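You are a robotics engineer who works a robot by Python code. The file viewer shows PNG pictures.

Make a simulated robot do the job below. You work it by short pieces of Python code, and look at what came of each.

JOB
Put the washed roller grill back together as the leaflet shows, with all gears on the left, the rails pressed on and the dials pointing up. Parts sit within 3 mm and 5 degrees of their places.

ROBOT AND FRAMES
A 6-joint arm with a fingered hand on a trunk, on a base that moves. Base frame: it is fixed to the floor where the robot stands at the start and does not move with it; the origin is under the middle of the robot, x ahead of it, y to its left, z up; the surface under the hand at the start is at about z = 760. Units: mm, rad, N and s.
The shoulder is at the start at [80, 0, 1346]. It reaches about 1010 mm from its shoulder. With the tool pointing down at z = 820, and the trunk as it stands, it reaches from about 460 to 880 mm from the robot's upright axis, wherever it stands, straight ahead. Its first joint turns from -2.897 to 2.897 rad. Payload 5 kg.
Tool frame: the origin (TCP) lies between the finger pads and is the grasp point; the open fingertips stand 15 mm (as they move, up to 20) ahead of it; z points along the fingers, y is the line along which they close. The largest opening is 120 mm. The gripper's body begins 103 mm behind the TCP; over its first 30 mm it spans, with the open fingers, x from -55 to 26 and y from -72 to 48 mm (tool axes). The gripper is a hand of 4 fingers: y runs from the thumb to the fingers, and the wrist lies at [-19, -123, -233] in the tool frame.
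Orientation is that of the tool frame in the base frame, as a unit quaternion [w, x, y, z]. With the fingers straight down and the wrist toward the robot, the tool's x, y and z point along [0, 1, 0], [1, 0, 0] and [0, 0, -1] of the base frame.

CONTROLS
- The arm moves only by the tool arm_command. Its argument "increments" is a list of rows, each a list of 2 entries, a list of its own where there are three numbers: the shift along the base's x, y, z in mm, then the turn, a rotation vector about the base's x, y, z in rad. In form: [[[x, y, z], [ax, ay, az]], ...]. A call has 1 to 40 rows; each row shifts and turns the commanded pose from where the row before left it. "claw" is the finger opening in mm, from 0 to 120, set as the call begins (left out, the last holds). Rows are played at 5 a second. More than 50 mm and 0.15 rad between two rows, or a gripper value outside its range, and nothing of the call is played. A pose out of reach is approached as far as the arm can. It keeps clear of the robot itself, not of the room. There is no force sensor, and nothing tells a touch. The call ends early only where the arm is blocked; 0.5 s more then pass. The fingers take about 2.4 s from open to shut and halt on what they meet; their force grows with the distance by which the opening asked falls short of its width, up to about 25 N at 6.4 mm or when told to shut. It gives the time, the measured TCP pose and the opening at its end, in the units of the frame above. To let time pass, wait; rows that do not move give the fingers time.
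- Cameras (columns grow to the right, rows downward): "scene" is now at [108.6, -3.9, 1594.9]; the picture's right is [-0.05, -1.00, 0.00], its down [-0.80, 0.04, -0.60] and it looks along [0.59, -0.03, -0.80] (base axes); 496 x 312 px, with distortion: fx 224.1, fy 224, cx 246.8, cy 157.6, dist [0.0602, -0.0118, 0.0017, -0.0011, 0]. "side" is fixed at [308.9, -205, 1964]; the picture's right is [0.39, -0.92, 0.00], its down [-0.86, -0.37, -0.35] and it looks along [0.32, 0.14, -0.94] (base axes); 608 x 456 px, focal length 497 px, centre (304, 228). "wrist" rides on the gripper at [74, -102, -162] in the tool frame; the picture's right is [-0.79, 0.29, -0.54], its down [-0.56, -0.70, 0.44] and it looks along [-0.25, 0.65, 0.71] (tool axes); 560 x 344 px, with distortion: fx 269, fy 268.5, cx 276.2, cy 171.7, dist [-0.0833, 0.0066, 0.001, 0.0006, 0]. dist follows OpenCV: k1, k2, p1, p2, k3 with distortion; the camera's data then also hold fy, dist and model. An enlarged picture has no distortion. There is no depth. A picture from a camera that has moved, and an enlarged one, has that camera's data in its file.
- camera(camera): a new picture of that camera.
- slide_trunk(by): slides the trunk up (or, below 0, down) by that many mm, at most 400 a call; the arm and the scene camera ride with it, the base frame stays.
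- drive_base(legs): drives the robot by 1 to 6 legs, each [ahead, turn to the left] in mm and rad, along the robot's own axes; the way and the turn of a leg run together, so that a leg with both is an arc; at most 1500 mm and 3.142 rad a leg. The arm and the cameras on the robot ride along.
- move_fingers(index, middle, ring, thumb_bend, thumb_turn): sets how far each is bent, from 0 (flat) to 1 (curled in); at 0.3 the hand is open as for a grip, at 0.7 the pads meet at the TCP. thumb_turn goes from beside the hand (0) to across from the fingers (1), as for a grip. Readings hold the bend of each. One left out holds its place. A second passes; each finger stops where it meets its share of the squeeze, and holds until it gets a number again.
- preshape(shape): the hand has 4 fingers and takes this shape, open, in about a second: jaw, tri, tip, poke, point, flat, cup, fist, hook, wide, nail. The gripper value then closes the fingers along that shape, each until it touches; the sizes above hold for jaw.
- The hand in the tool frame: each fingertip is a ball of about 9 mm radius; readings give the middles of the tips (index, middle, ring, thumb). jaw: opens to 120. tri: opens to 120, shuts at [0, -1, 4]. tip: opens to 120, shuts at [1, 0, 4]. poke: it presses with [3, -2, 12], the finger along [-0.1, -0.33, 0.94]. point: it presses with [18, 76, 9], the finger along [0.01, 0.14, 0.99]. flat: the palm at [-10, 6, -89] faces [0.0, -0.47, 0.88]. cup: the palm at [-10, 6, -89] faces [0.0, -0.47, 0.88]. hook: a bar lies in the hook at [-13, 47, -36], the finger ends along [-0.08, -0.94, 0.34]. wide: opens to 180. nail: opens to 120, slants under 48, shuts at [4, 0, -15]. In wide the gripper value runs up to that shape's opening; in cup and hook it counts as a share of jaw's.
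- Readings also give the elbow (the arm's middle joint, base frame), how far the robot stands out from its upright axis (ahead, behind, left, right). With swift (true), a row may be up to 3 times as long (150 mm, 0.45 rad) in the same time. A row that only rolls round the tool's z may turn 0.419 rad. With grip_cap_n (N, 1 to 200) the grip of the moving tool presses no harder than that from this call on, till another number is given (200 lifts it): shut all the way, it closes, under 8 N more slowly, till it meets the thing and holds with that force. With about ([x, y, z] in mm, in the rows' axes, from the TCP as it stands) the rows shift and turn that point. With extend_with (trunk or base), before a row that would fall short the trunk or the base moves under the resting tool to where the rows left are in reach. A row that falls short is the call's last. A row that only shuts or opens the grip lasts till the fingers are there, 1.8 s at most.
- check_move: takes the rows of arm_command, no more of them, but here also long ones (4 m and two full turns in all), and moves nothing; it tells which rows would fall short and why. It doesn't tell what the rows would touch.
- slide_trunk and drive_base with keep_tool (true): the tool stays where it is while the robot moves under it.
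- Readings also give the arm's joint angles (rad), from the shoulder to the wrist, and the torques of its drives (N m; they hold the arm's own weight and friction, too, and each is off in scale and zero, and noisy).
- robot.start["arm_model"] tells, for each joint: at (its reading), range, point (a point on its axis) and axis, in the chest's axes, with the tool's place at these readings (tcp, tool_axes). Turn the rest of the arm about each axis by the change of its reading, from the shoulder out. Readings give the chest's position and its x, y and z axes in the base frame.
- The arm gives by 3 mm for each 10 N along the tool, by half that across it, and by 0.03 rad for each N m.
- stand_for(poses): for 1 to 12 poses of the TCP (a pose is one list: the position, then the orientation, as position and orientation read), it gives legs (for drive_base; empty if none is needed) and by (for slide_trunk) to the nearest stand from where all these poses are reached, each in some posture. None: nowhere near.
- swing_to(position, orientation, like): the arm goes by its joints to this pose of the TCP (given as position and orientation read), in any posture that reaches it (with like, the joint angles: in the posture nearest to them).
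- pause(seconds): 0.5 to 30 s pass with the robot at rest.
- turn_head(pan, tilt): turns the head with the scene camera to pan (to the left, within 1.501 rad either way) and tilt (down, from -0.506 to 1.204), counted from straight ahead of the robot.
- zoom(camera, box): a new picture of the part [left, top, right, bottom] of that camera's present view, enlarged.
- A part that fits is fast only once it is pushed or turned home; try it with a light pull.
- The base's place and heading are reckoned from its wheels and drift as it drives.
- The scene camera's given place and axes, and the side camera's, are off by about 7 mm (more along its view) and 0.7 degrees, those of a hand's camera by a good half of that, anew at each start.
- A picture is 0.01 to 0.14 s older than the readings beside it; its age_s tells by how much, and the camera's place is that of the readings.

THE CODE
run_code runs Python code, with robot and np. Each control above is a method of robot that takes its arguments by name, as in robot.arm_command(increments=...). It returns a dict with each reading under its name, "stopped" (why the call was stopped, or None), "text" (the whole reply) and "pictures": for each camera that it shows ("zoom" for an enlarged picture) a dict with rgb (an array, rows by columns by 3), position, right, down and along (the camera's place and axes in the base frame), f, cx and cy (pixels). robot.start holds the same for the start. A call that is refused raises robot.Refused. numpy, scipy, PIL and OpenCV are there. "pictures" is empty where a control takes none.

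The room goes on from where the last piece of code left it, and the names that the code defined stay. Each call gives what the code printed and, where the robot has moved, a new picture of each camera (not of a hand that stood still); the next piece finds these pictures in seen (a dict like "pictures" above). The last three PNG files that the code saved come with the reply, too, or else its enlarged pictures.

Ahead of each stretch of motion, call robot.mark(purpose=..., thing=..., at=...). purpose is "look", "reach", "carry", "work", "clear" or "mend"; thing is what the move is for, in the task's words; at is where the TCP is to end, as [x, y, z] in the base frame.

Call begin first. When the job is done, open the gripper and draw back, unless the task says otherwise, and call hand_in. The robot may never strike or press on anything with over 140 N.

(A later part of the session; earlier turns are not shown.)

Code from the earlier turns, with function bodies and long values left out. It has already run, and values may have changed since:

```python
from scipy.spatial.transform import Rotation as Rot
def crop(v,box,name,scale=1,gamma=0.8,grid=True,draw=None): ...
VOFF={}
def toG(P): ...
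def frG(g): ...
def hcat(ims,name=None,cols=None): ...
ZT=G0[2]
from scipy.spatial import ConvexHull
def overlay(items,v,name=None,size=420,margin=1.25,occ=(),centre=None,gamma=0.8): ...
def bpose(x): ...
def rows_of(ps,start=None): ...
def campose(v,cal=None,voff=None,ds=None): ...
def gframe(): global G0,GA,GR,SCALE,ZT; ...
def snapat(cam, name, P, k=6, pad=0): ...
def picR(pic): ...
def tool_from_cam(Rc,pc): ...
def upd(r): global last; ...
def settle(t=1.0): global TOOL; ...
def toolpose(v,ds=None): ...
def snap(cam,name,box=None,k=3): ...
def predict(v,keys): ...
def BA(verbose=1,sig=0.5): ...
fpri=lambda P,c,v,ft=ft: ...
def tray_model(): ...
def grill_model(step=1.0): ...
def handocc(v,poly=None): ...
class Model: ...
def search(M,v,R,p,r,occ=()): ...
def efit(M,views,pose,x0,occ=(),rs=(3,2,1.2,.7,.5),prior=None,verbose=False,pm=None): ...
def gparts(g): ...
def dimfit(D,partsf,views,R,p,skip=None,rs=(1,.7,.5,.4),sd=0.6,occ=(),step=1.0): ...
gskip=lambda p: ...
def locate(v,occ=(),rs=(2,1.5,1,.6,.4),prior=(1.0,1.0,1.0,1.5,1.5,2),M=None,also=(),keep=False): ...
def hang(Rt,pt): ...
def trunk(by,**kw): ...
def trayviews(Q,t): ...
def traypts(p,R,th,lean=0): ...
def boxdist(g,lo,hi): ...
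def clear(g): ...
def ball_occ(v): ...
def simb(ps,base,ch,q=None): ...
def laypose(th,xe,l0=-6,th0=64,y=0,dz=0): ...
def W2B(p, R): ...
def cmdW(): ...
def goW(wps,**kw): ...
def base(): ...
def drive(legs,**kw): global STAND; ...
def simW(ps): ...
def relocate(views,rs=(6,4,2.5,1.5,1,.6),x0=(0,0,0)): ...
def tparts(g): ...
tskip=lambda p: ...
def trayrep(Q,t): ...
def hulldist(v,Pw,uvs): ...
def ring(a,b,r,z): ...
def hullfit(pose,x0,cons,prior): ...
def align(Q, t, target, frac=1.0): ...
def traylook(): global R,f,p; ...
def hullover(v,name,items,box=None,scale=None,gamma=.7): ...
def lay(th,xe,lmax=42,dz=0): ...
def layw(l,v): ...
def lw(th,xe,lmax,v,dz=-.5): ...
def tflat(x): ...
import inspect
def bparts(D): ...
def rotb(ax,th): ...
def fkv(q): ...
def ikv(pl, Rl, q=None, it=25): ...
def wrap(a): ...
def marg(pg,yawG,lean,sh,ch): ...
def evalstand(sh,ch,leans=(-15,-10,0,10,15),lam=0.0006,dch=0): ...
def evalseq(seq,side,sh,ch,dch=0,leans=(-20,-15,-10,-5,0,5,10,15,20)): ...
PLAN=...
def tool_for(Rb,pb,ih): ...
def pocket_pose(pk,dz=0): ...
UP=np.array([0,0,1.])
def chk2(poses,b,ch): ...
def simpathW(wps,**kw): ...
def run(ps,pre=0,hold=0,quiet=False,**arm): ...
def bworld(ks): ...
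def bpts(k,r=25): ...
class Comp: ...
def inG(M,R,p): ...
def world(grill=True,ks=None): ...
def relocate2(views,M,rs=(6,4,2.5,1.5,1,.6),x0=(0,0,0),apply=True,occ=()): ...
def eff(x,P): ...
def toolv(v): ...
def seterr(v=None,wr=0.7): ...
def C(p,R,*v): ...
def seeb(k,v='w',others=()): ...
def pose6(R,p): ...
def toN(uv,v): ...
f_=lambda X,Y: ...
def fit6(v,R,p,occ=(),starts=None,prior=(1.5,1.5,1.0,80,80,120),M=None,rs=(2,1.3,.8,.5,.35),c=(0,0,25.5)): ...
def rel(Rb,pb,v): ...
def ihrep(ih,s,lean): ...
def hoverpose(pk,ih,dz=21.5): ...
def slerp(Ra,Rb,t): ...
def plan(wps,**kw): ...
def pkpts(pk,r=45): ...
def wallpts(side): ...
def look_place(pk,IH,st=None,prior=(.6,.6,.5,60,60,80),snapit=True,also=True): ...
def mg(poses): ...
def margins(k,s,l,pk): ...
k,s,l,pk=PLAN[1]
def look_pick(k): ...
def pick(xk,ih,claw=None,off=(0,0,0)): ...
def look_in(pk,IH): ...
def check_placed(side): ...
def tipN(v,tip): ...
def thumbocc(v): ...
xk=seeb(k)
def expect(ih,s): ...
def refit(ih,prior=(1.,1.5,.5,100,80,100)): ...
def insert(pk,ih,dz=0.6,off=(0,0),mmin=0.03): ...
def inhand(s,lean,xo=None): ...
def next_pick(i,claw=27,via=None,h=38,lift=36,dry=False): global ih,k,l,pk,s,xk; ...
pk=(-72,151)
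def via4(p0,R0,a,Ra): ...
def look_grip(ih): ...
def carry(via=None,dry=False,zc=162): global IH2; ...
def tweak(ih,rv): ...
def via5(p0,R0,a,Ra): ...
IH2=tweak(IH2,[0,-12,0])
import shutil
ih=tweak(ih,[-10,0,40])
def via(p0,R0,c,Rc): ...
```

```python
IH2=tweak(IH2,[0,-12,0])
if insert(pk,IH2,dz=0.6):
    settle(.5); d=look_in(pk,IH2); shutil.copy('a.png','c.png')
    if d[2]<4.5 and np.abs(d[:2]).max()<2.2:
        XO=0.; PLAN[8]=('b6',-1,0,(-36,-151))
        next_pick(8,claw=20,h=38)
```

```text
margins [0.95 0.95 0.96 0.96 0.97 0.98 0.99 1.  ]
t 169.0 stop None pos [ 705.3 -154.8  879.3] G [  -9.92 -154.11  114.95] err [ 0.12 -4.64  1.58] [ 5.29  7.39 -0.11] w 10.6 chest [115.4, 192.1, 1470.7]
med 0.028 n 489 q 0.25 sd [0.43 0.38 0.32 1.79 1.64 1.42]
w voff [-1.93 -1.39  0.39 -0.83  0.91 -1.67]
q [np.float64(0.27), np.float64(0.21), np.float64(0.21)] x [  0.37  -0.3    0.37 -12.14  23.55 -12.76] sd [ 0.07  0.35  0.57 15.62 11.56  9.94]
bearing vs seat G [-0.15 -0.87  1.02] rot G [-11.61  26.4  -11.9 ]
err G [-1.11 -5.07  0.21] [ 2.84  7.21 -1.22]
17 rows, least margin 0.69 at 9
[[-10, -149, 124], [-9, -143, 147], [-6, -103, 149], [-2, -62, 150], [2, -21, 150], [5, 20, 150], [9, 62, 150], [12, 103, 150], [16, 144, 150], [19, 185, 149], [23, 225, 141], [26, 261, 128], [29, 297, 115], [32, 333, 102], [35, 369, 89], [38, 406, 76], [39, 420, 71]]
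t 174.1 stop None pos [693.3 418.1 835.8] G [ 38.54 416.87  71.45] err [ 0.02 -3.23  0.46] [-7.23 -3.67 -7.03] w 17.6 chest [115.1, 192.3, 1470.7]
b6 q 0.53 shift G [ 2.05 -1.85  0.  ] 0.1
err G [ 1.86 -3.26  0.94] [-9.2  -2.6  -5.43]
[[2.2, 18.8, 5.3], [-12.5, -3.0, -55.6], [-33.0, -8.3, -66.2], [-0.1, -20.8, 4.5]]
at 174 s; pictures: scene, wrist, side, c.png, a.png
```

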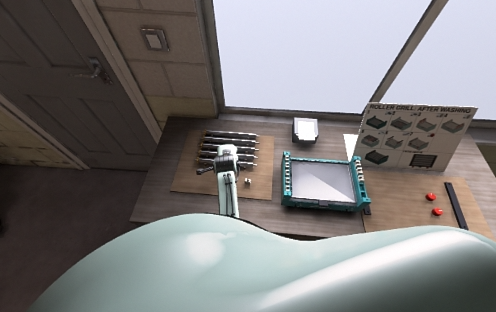

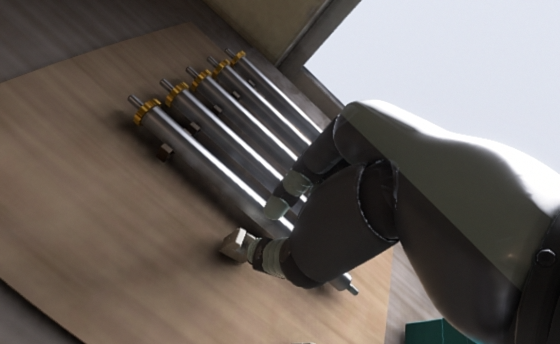

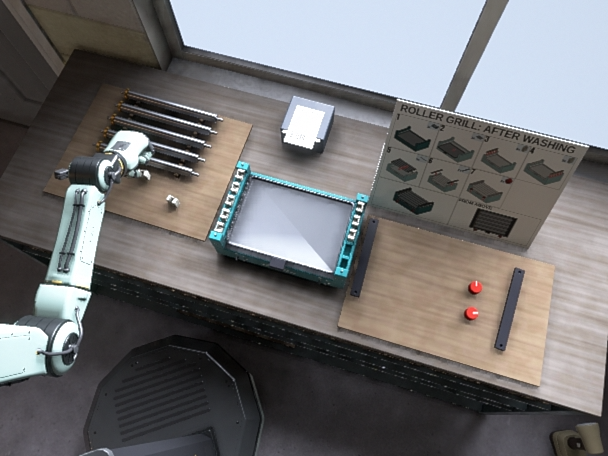

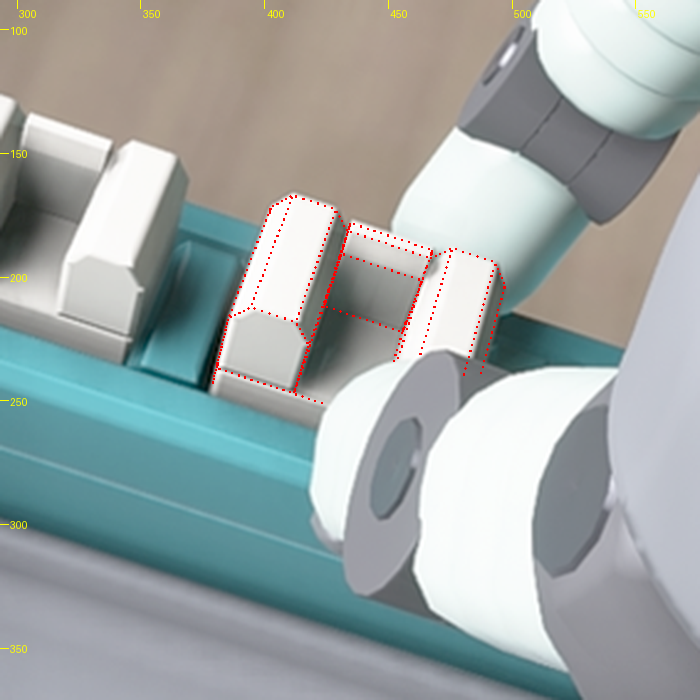

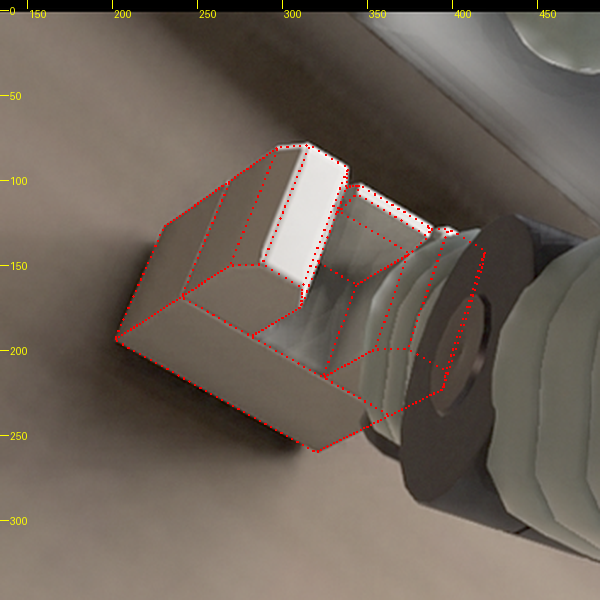

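```python
a,Ra=pick(xk,ih); ih=tweak(ih,[10,0,80]); carry()
```

```text
t 176.8 stop None pos [694.3 418.3 797.9] G [ 39.55 416.96  33.55] err [ 0.27 -1.52  0.6 ] [-4.99 -1.57 -2.97] w 3.5 chest [114.8, 192.2, 1471.2]
[[2.3, 10.5, 4.3], [-11.9, -3.9, -63.0], [-33.3, -8.7, -72.3], [0.2, -13.2, 4.0]] [0.66, 0.97, 0.99, 0.68, 1.0]
18 rows, least margin 0.59 at 14
[[39, 418, 45], [39, 414, 72], [34, 378, 91], [29, 337, 107], [23, 296, 123], [18, 255, 139], [13, 214, 154], [7, 173, 162], [1, 131, 163], [-4, 89, 163], [-10, 48, 163], [-15, 6, 164], [-21, -35, 164], [-26, -77, 165], [-32, -119, 165], [-36, -150, 157], [-36, -151, 140], [-36, -151, 134]]
not run [1.06 0.97 0.88 0.81 0.75 0.71 0.67 0.67 0.69 0.67 0.65 0.63 0.62 0.6  0.59 0.61 0.65 0.66]
at 177 s; pictures: scene, wrist, side
```

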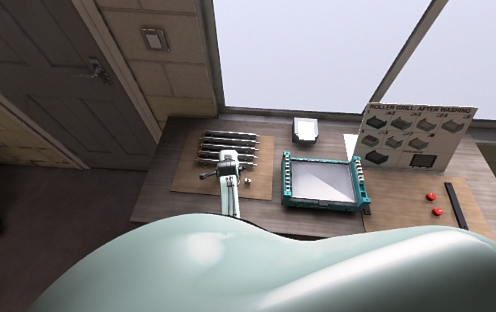

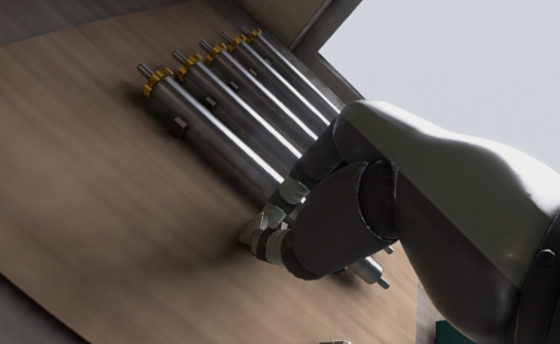

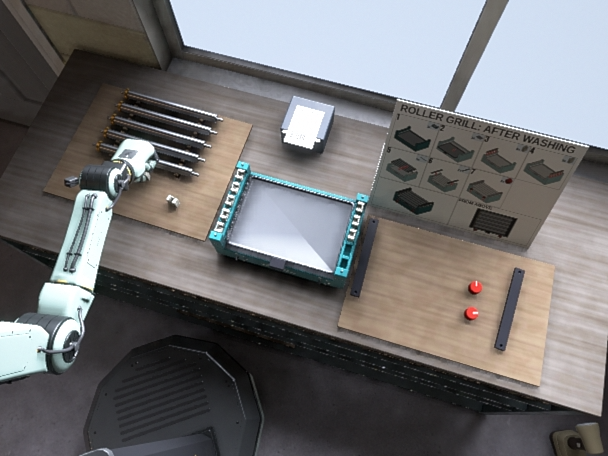

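```python
IH=look_grip(inhand(s,l)); crop('wb',None,'b.png',1.5,gamma=.55)
```

```text
q [np.float64(0.45), np.float64(0.45), np.float64(0.43), np.float64(0.41)] x [ -1.53  -0.7    0.28  18.12  -4.59 134.26] sd [ 0.22  0.4   0.56 16.36  6.12 11.71]
pinch point in tool [-1.32  0.83  4.16] nominal [0.2 0.1 4.4] rot (bearing axes, mrad) [ 18.12  -4.59 134.26]
[ 22.24  -2.72 135.  ] [ 38.18 418.58   3.98]
at 177 s; pictures: a.png, b.png
```

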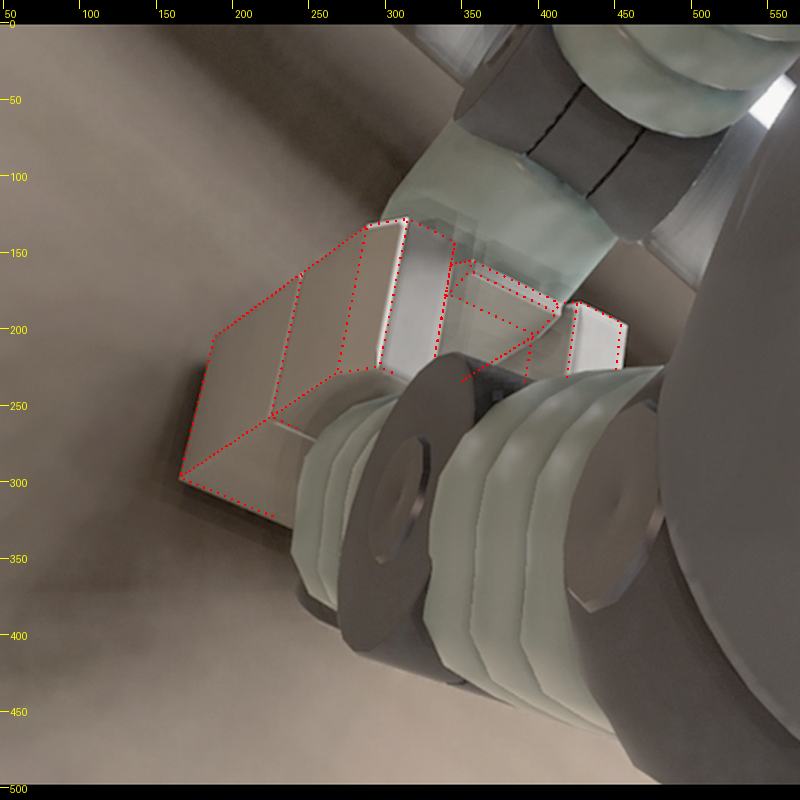

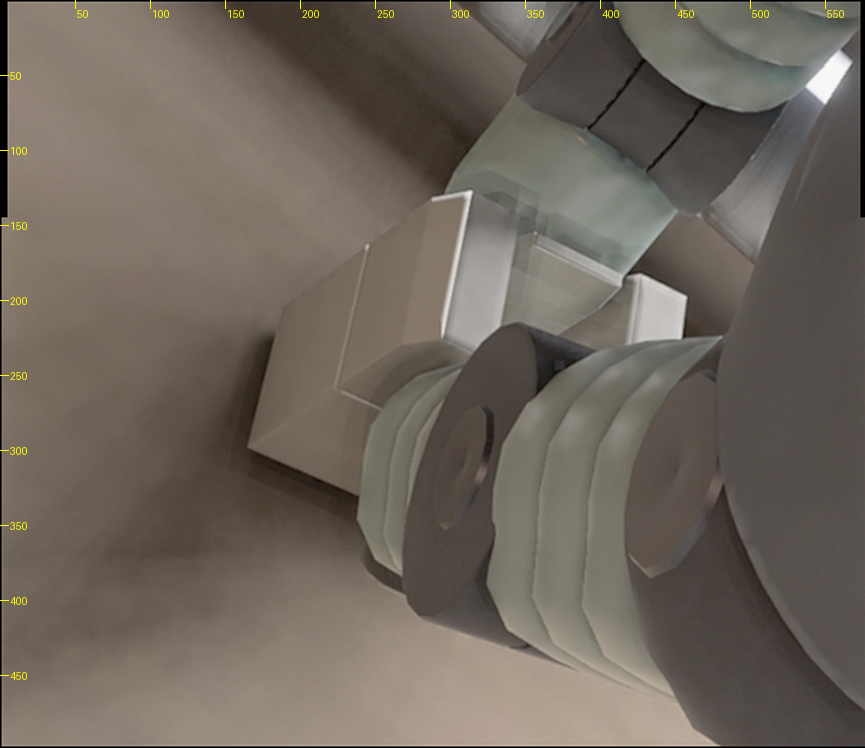

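```python
exec(inspect.getsource(carry).replace("4<last['width']<13","1<last['width']<15"))
ih=IH; carry()
```

```text
18 rows, least margin 0.57 at 14
[[39, 418, 45], [39, 414, 72], [34, 376, 92], [29, 335, 108], [23, 294, 124], [18, 252, 140], [13, 211, 155], [7, 170, 162], [2, 129, 163], [-3, 88, 163], [-9, 47, 163], [-14, 6, 164], [-20, -35, 164], [-25, -76, 164], [-30, -117, 165], [-35, -150, 157], [-35, -151, 140], [-35, -151, 134]]
t 180.9 stop None pos [ 682.6 -158.1  898. ] G [ -32.85 -154.99  133.65] err [ 2.31 -4.19 -0.24] [ 3.15  4.91 -5.03] w 4.9 chest [114.9, 192.2, 1471.4]
med 0.028 n 610 q 0.23 sd [0.42 0.41 0.45 1.8  1.77 1.43]
w voff [-0.58 -1.11 -0.07 -0.44  0.25 -0.27]
q [np.float64(0.4), np.float64(0.39), np.float64(0.33)] x [  0.38   0.11  -0.1  -36.8  -17.5  -25.24] sd [0.2  0.28 0.41 9.31 7.02 9.31]
bearing vs seat G [ 0.83 -2.77 20.3 ] rot G [-28.69 -10.59 -26.81]
err G [ 0.62 -4.98 -0.21] [ 1.76  4.99 -5.41]
q [np.float64(0.43), np.float64(0.4), np.float64(0.4), np.float64(0.39)] x [  0.44   0.2    0.   -43.16 -17.12 -23.87] sd [ 0.23  0.32  0.46 12.13  7.65  8.78]
bearing vs seat G [ 0.88 -2.84 20.41] rot G [-35.05 -10.21 -25.42]
pinch point in tool [-0.92  0.58  4.14] nominal [0.2 0.1 4.4] rot (bearing axes, mrad) [-23.77 -24.36 110.1 ]
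[[2.3, 10.5, 4.3], [-12.0, -2.8, -69.4], [-34.2, -4.6, -78.5], [0.2, -13.2, 4.0]]
at 181 s; pictures: scene, wrist, side, c.png, a.png
```

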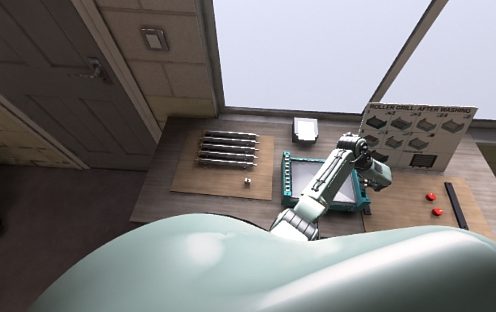

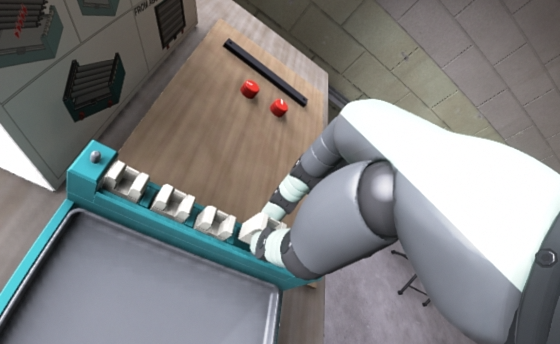

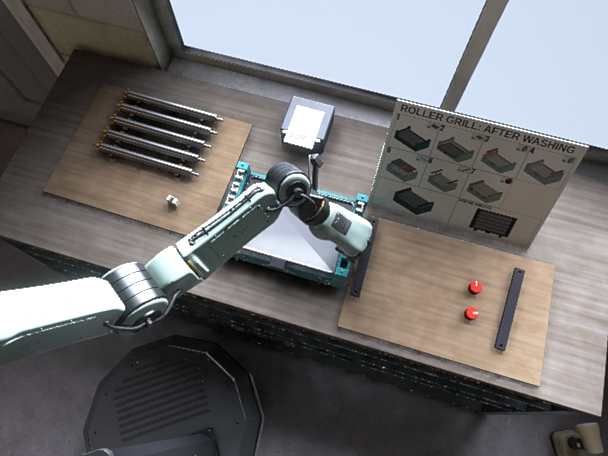

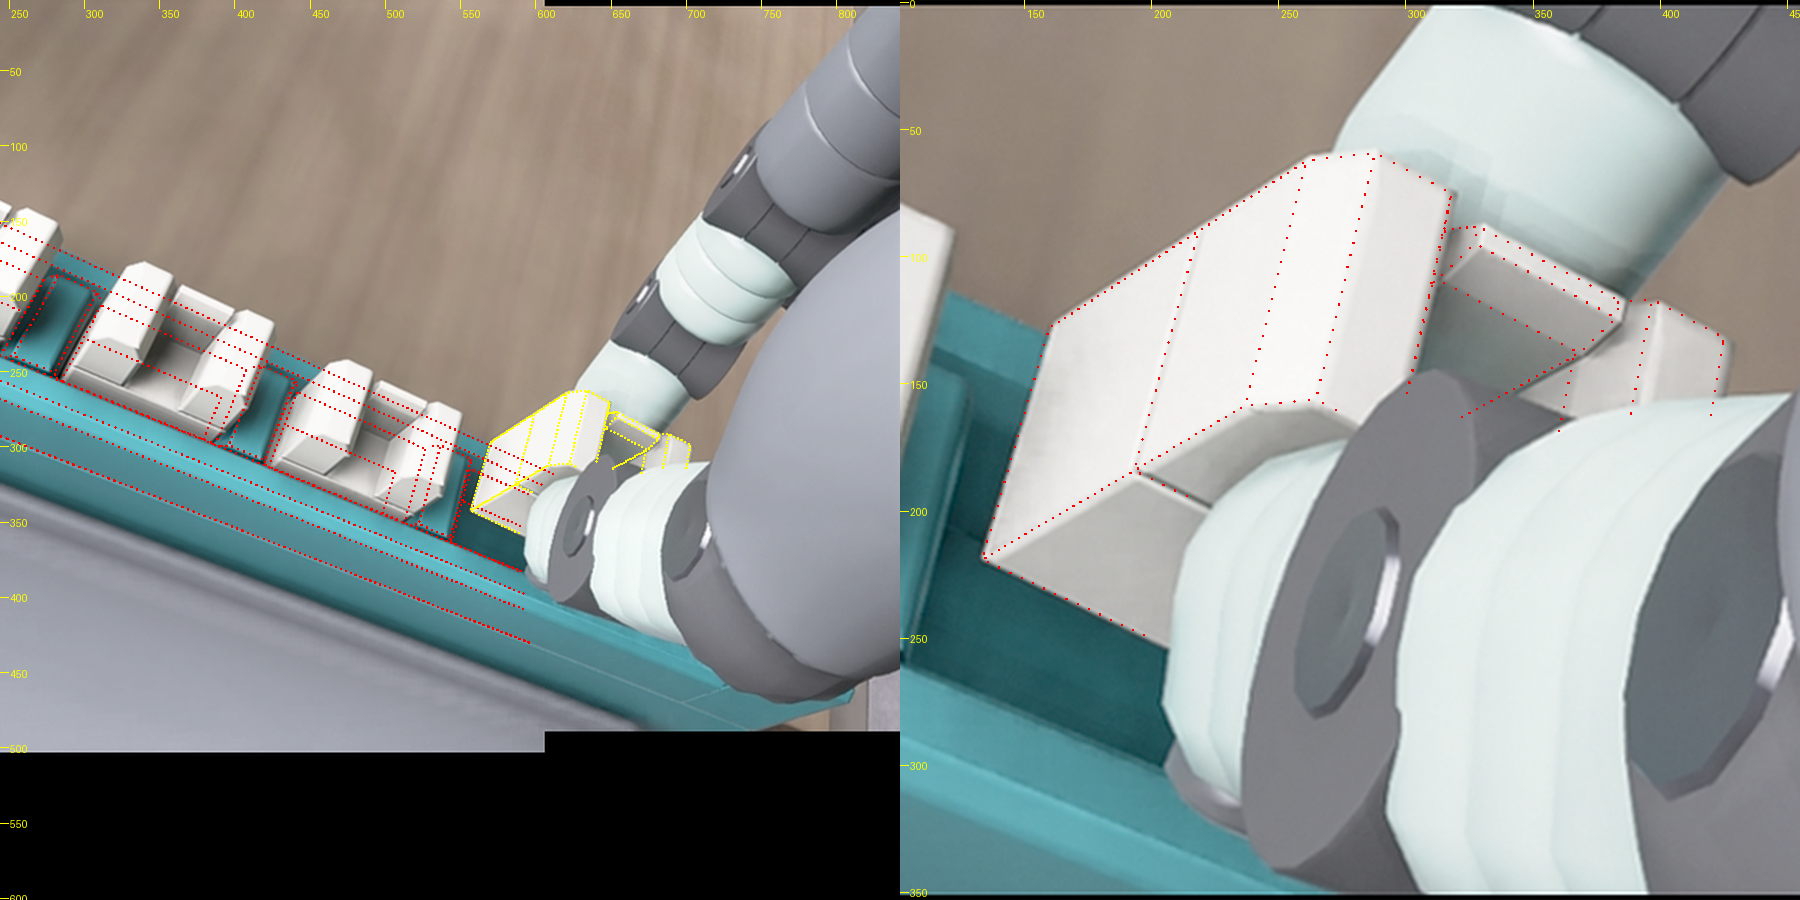

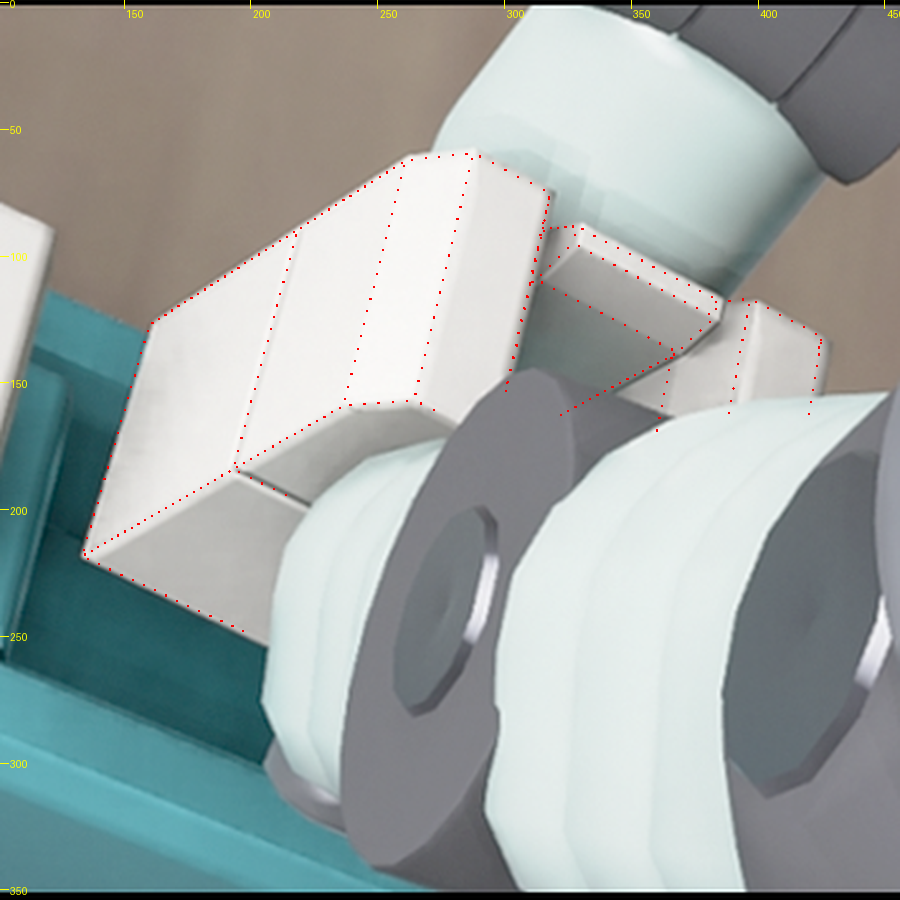

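```python
if insert(pk,IH2,dz=0.6,off=(0,.3)):
    settle(.5); d=look_in(pk,IH2); shutil.copy('a.png','c.png')
    if d[2]<4.5 and np.abs(d[:2]).max()<2.2:
        XO=0.; PLAN[9]=('b8',-1,-10,(-72,-151))
        print(margins(*PLAN[9]))
        next_pick(9,claw=27,h=38)
```

```text
margins [0.62 0.63 0.63 0.64 0.65 0.65 0.66 0.67]
t 183.0 stop None pos [ 680.4 -156.6  879. ] G [ -34.88 -153.27  114.65] err [ 0.93 -4.75  0.54] [-0.58  3.71 -7.45] w 4.8 chest [114.4, 192.1, 1471.4]
med 0.026 n 560 q 0.23 sd [0.4  0.39 0.42 1.82 1.79 1.48]
w voff [-1.71 -1.14 -0.21 -0.57  0.74 -1.19]
q [np.float64(0.23), np.float64(0.19), np.float64(0.19)] x [-0.38 -0.04  0.42 -9.23 18.99  2.15] sd [ 0.27  0.31  0.5  31.88 14.75 17.01]
bearing vs seat G [-1.78 -0.49  2.85] rot G [-9.34 19.    0.04]
err G [-0.3  -5.49  1.61] [ 1.11  3.49 -5.89]
[0.16 0.16 0.52 0.64]
15 rows, least margin 0.58 at 2
[[-35, -148, 125], [-35, -143, 147], [-33, -105, 150], [-31, -65, 150], [-28, -26, 150], [-26, 13, 150], [-24, 53, 150], [-21, 92, 150], [-19, 132, 150], [-17, 171, 150], [-15, 210, 141], [-13, 243, 122], [-11, 274, 101], [-10, 305, 79], [-9, 318, 71]]
t 187.8 stop None pos [656.6 311.8 836.1] G [ -9.17 315.03  71.75] err [ 0.15 -2.81  0.79] [-8.48 -0.98 -4.3 ] w 27.7 chest [114.4, 192.7, 1471.4]
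b8 q 0.49 shift G [-0.16 -2.29  0.  ] -0.8
err G [ 0.43 -3.67  0.65] [-9.94  0.35 -2.84]
[[0.7, 23.4, 5.0], [-10.6, -4.0, -56.1], [-32.6, -9.0, -65.2], [-0.5, -24.1, 4.0]]
at 188 s; pictures: scene, wrist, side, c.png, a.png
```

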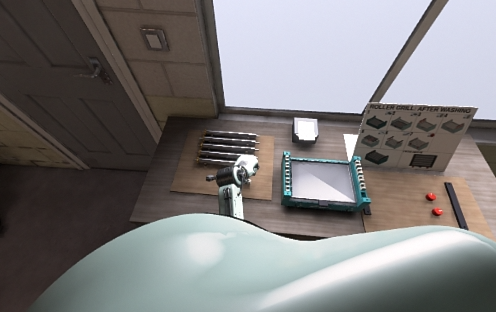

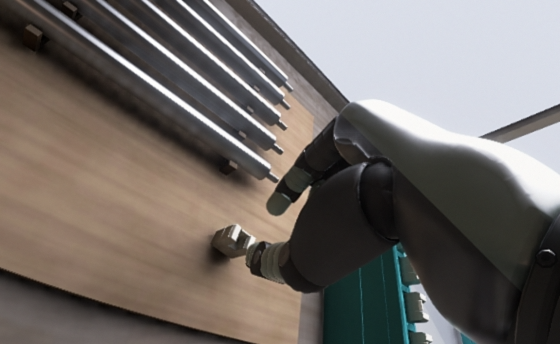

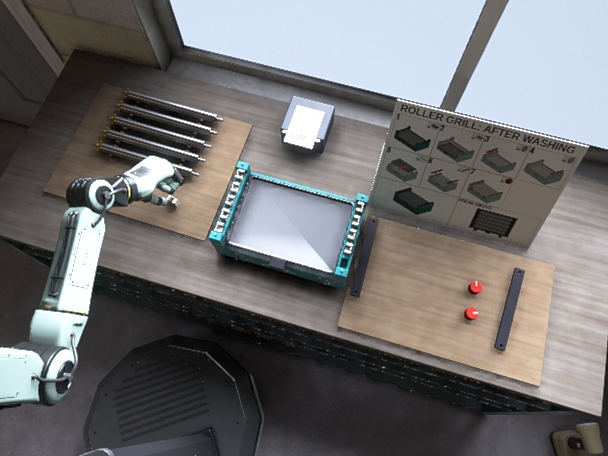

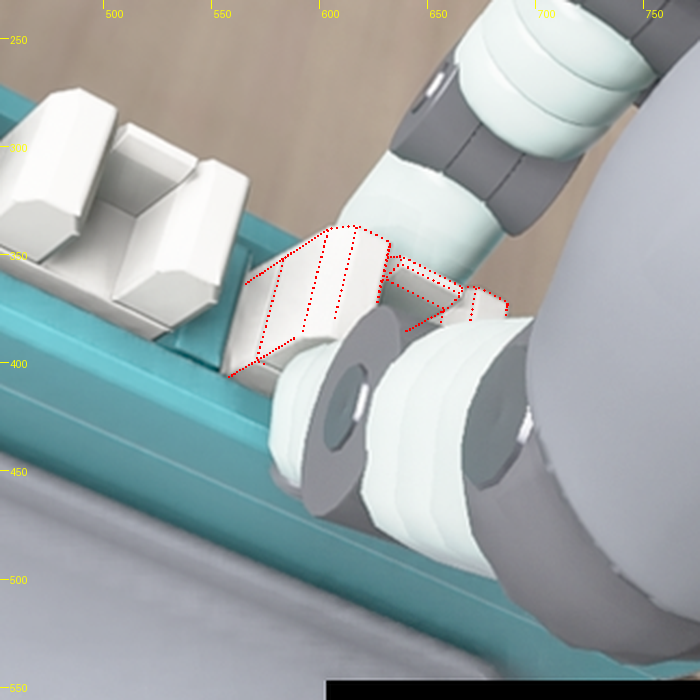

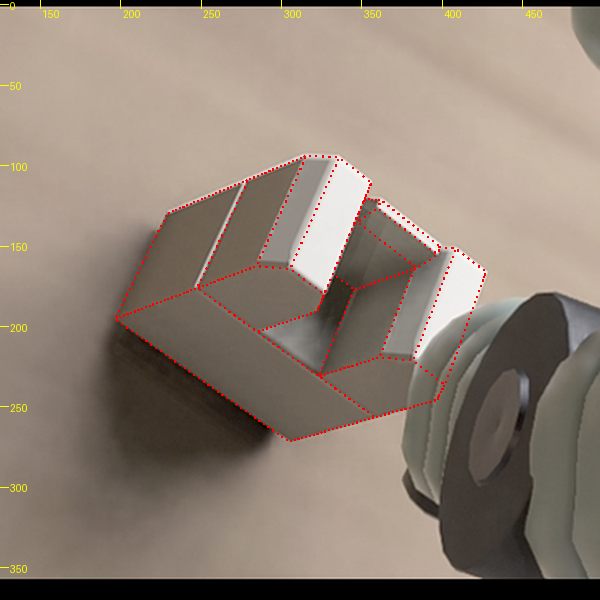

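```python
print(robot.check_move(increments=rows_of([W2B(*C(*tool_for(*bpose(xk),ih)))]))['text'].split('\n')[0])
a,Ra=pick(xk,ih); ih=tweak(ih,[0,0,100]); carry()
```

```text
every row is in reach
t 190.8 stop None pos [657.8 308.5 799.3] G [ -8.32 311.62  34.95] err [ 1.37 -4.48  1.74] [-6.96 -0.32 -6.92] w 9.9 chest [115.2, 191.8, 1471.4]
[[2.3, 14.1, 4.7], [-11.3, -4.0, -63.3], [-32.7, -7.9, -73.3], [-0.4, -12.9, 2.5]] [0.66, 0.98, 0.99, 0.68, 1.0]
16 rows, least margin 0.48 at 11
[[-9, 316, 45], [-10, 313, 72], [-13, 283, 99], [-17, 248, 125], [-21, 211, 149], [-25, 170, 162], [-30, 129, 163], [-35, 87, 163], [-39, 46, 163], [-44, 4, 164], [-49, -38, 164], [-53, -79, 165], [-58, -121, 165], [-63, -151, 156], [-66, -151, 140], [-68, -151, 134]]
t 194.5 stop None pos [ 648.7 -161.9  899.6] G [ -66.96 -155.2   135.25] err [ 1.05 -3.96  1.09] [-3.43  3.22 -6.31] w 9.9 chest [114.3, 191.5, 1470.5]
med 0.033 n 509 q 0.15 sd [0.4  0.37 0.37 1.83 1.76 1.37]
w voff [-0.79 -1.48 -0.32 -0.63  0.07 -1.16]
q [np.float64(0.34), np.float64(0.33), np.float64(0.32)] x [  0.12  -1.83   0.7   -3.98 -14.14  64.73] sd [0.26 0.26 0.4  7.88 6.48 9.55]
bearing vs seat G [ 2.78 -4.33 21.43] rot G [ 2.94 -9.47 61.82]
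err G [-1.16 -5.41  0.14] [-0.19  5.15 -4.84]
q [np.float64(0.38), np.float64(0.37), np.float64(0.36), np.float64(0.34)] x [ -0.19  -2.32   0.21   6.44 -15.44  68.4 ] sd [0.3  0.29 0.46 7.02 6.61 9.84]
bearing vs seat G [ 2.49 -4.55 20.94] rot G [ 13.36 -10.79  65.46]
pinch point in tool [0.23 2.43 4.31] nominal [0.2 0.1 4.4] rot (bearing axes, mrad) [  7.21 -15.11 168.4 ]
[[2.3, 14.1, 4.7], [-10.9, -2.0, -69.3], [-33.3, -4.9, -78.2], [-0.4, -12.9, 2.5]]
at 195 s; pictures: scene, wrist, side, c.png, a.png
```

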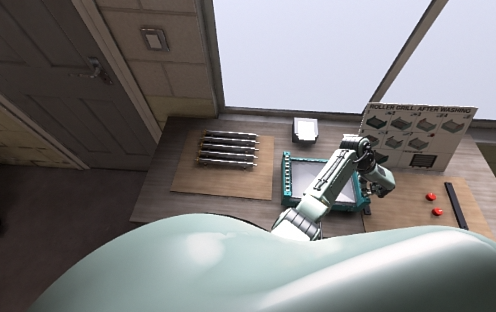

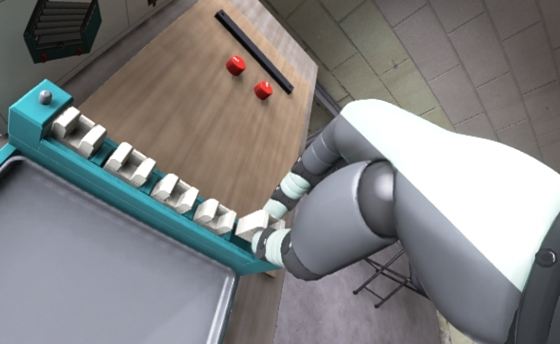

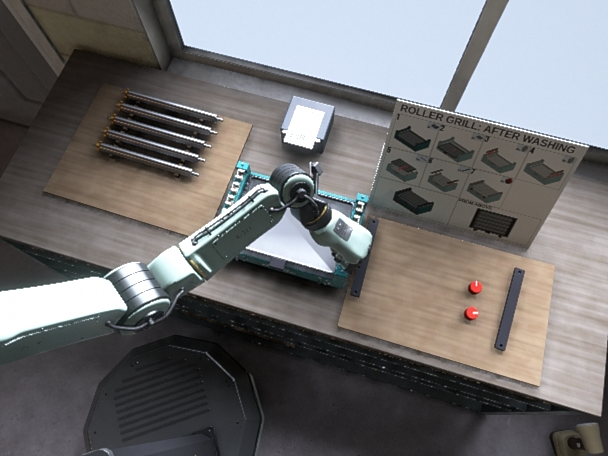

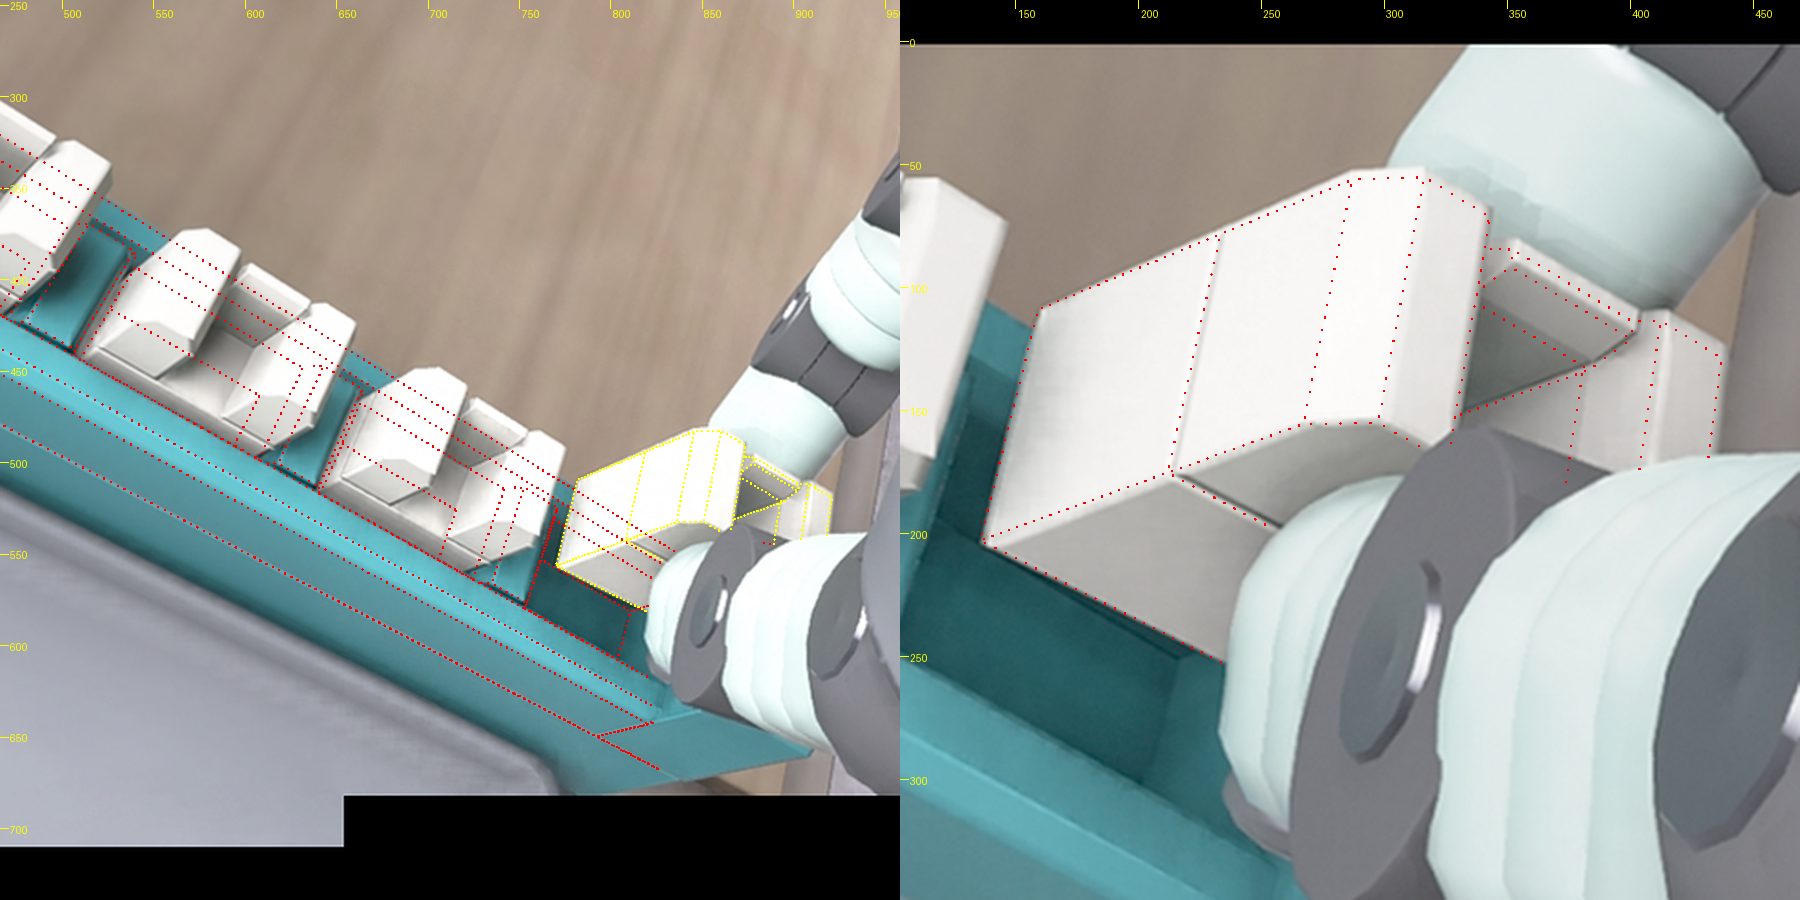

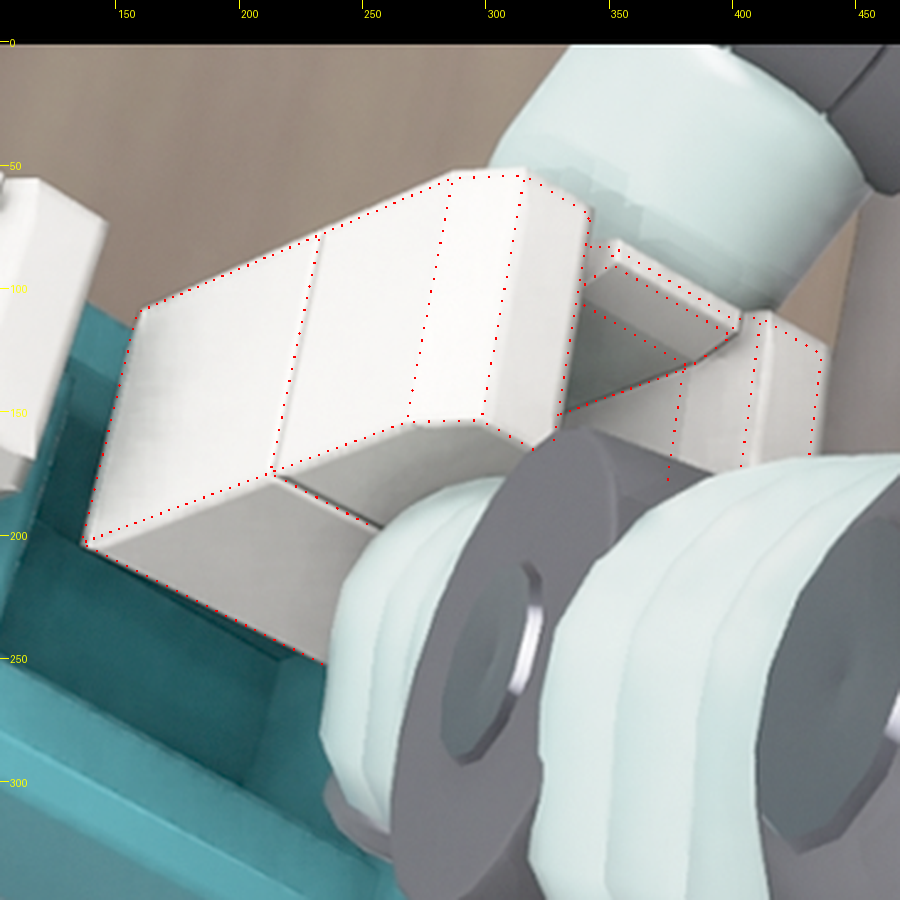

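```python
if insert(pk,IH2,dz=0.6,off=(0.2,.1)):
    settle(.5); d=look_in(pk,IH2)
```

```text
margins [0.52 0.5  0.51 0.51 0.52 0.52 0.53 0.54 0.55]
t 196.8 stop None pos [ 646.3 -158.9  879.4] G [ -69.03 -151.96  115.05] err [ 0.67 -5.77  1.28] [-0.51  7.07 -3.02] w 8.6 chest [114.8, 191.1, 1470.3]
med 0.022 n 680 q 0.22 sd [0.36 0.33 0.31 1.83 1.74 1.29]
w voff [-0.78 -1.87 -0.88 -0.41  0.14 -0.59]
q [np.float64(0.22), np.float64(0.2), np.float64(0.19)] x [-0.35 -0.69  1.38  4.82 77.44 31.68] sd [ 0.34  0.3   0.44 18.68 13.88  8.59]
bearing vs seat G [-1.76 -1.59  2.02] rot G [ 4.48 81.3  31.26]
err G [-0.98 -6.5   0.09] [-0.55  7.46 -3.77]
at 197 s; pictures: scene, wrist, side, a.png
```

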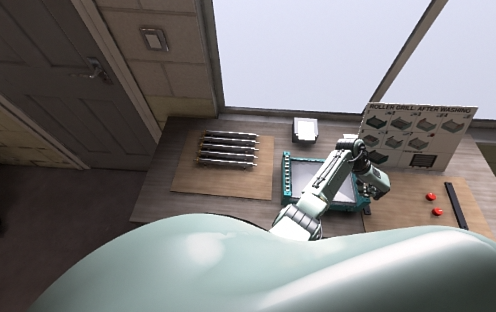

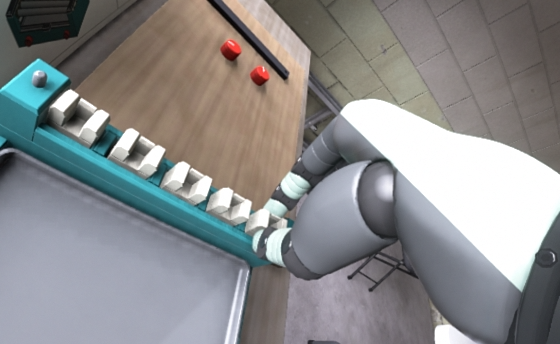

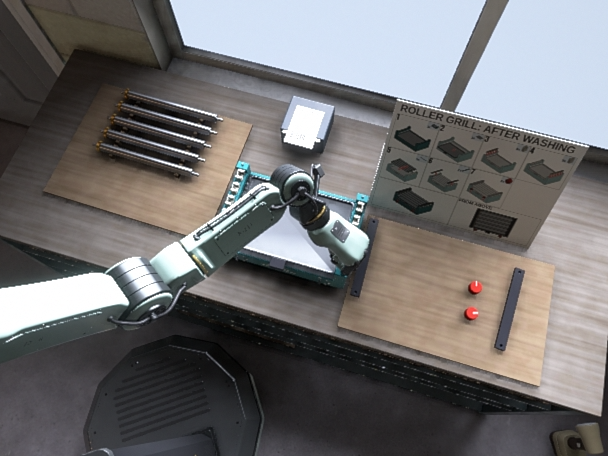

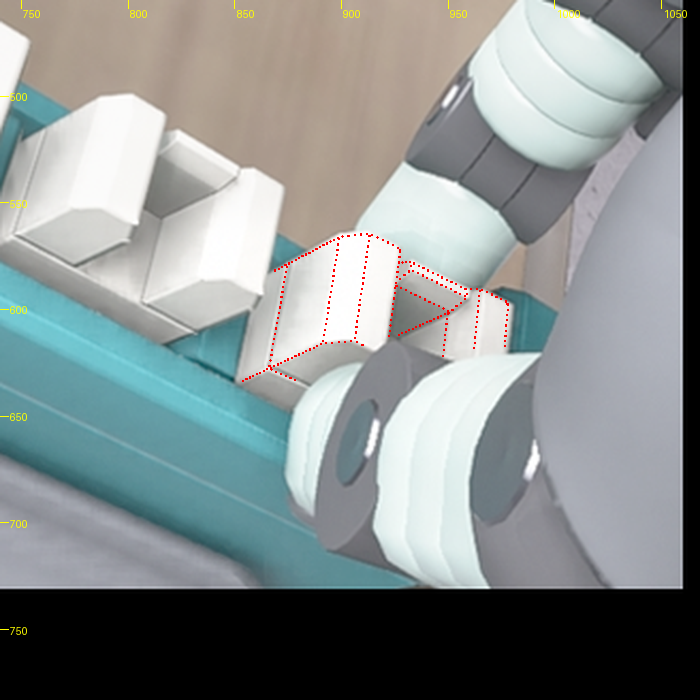

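```python
RD=dict(e=153.75,ra=3.7,rb=11.,b0=-133.,g0=129.,g1=136.,rg=15.)
def cylparts(segs,sh=0.05,n=32):
    a=np.arange(n)*2*np.pi/n
    return [np.array([[(r-sh)*np.cos(t),y,(r-sh)*np.sin(t)] for t in a for y in(y0+sh,y1-sh)]) for r,y0,y1 in segs]
class Cyl:
    # solid of revolution about y: outline points for the given camera places (in its own frame)
    def __init__(s,segs,cams,circles,step=1.5,sil=None):
        s.pl=[np.unique(np.round(ConvexHull(P).equations,6),axis=0) for P in cylparts(segs,.15)]; P=[];D=[];T=[]; s.cams=np.array(cams)
        for r,y in circles:
            n=int(2*np.pi*r/0.7); a=np.arange(n)*2*np.pi/n
            P+=list(np.c_[r*np.cos(a),a*0+y,r*np.sin(a)]); D+=list(np.c_[-np.sin(a),a*0,np.cos(a)]); T+=[-1]*n
        for i,c in enumerate(cams):
            ph=np.arctan2(c[2],c[0]); d=np.hypot(c[0],c[2])
            for j,(r,y0,y1) in enumerate(segs):
                if sil is not None and j not in sil: continue
                st=step if y1-y0>40 else .7; ys=np.arange(y0+1,y1-.9,st)
                for sg in(1,-1):
                    a=ph+sg*np.arccos(min(1,r/d)); P+=[[r*np.cos(a),y,r*np.sin(a)] for y in ys]; D+=[[0,1,0]]*len(ys); T+=[i]*len(ys)
        s.P=np.array(P); s.D=np.array(D,float); s.T=np.array(T)
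    def hidden(s,P,c):
        h=Model.hidden(s,P,c)
        if P is s.P: h|=(s.T>=0)&(s.T!=np.linalg.norm(s.cams-c,axis=1).argmin())
        return h
def rsegs(D=RD): return [(D['ra'],-D['e'],D['b0']),(D['rb'],D['b0'],D['g0']),(D['rg']-1.2,D['g0'],D['g1']),(D['ra'],D['g1'],D['e'])]
def rmodel(views,R,p,D=RD,step=2):
    return Cyl(rsegs(D),[(campose(v)[1]-p)@R for v in views],[(D['ra']-.2,-D['e']+.2),(D['ra']-.2,D['e']-.2),(D['rb']-.3,D['b0']+.3),(D['rb'],D['g0']),(D['ra'],D['b0']),(D['ra'],D['g1'])],step,sil=(0,1,3))
def rpose(x):  # centre in G, yaw and pitch in mrad
    return GR@Rot.from_rotvec([x[4]*1e-3,0,x[3]*1e-3]).as_matrix(),frG(x[:3])
def rfit(views,x0,occ=(),prior=(2,2,1,10,10),rs=(1.5,1,.7,.5),pm=None,D=RD):
    M=rmodel(views,*rpose(x0),D); x=efit(M,views,rpose,x0,occ=occ,rs=rs,prior=prior,pm=pm); return x,M
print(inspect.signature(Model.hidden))
RP=np.array([frG([a,b,z]) for a in(60,275) for b in(265,600) for z in(10,40)])
settle(.3); snapat('side','dR',RP,6,3); snapat('scene','sR',np.r_[RP,wallpts(1)],6,3); VOFF['dR']=VOFF['dB'].copy(); VOFF['sR']=np.array([-.1,-.05,0,0,.2e-3,-.4e-3])
RX=[]
for i in range(5):
    x0=np.array([80.1+44*i,432.2-.85*i,24.2,-18.5,0]); x,M=rfit(['dR','sR'],x0,prior=(2,2,.5,10,3)); RX.append(x); print(i,x,round(efit.q,2),efit.sd)
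def rov(x,views,ends=(1,-1),size=450,occ=(),r=28,D=RD):
    R,p=rpose(x); M=rmodel(views,R,p,D)
    return [overlay([(M,R,p)],v,size=size,margin=1,centre=np.array([[a,e*140+b,c] for a in(-r*.6,r*.6) for b in(-r*.7,r*.7) for c in(-r*.4,r*.4)])@R.T+p,gamma=.6,occ=[o(v) if getattr(o,'perview',0) else o for o in occ]) for v in views for e in ends]
hcat(rov(RX[0],['dR','sR'])+rov(RX[4],['dR','sR']),'a.png',4)
```

```text
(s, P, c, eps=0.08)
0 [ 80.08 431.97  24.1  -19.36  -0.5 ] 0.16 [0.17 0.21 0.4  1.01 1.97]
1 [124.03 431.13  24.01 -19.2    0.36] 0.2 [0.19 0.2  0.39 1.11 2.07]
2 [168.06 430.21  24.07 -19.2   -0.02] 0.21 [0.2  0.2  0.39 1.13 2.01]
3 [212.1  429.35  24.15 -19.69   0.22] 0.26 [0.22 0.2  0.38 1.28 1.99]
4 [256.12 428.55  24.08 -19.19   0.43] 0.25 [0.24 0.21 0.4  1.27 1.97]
at 197 s; pictures: a.png
```

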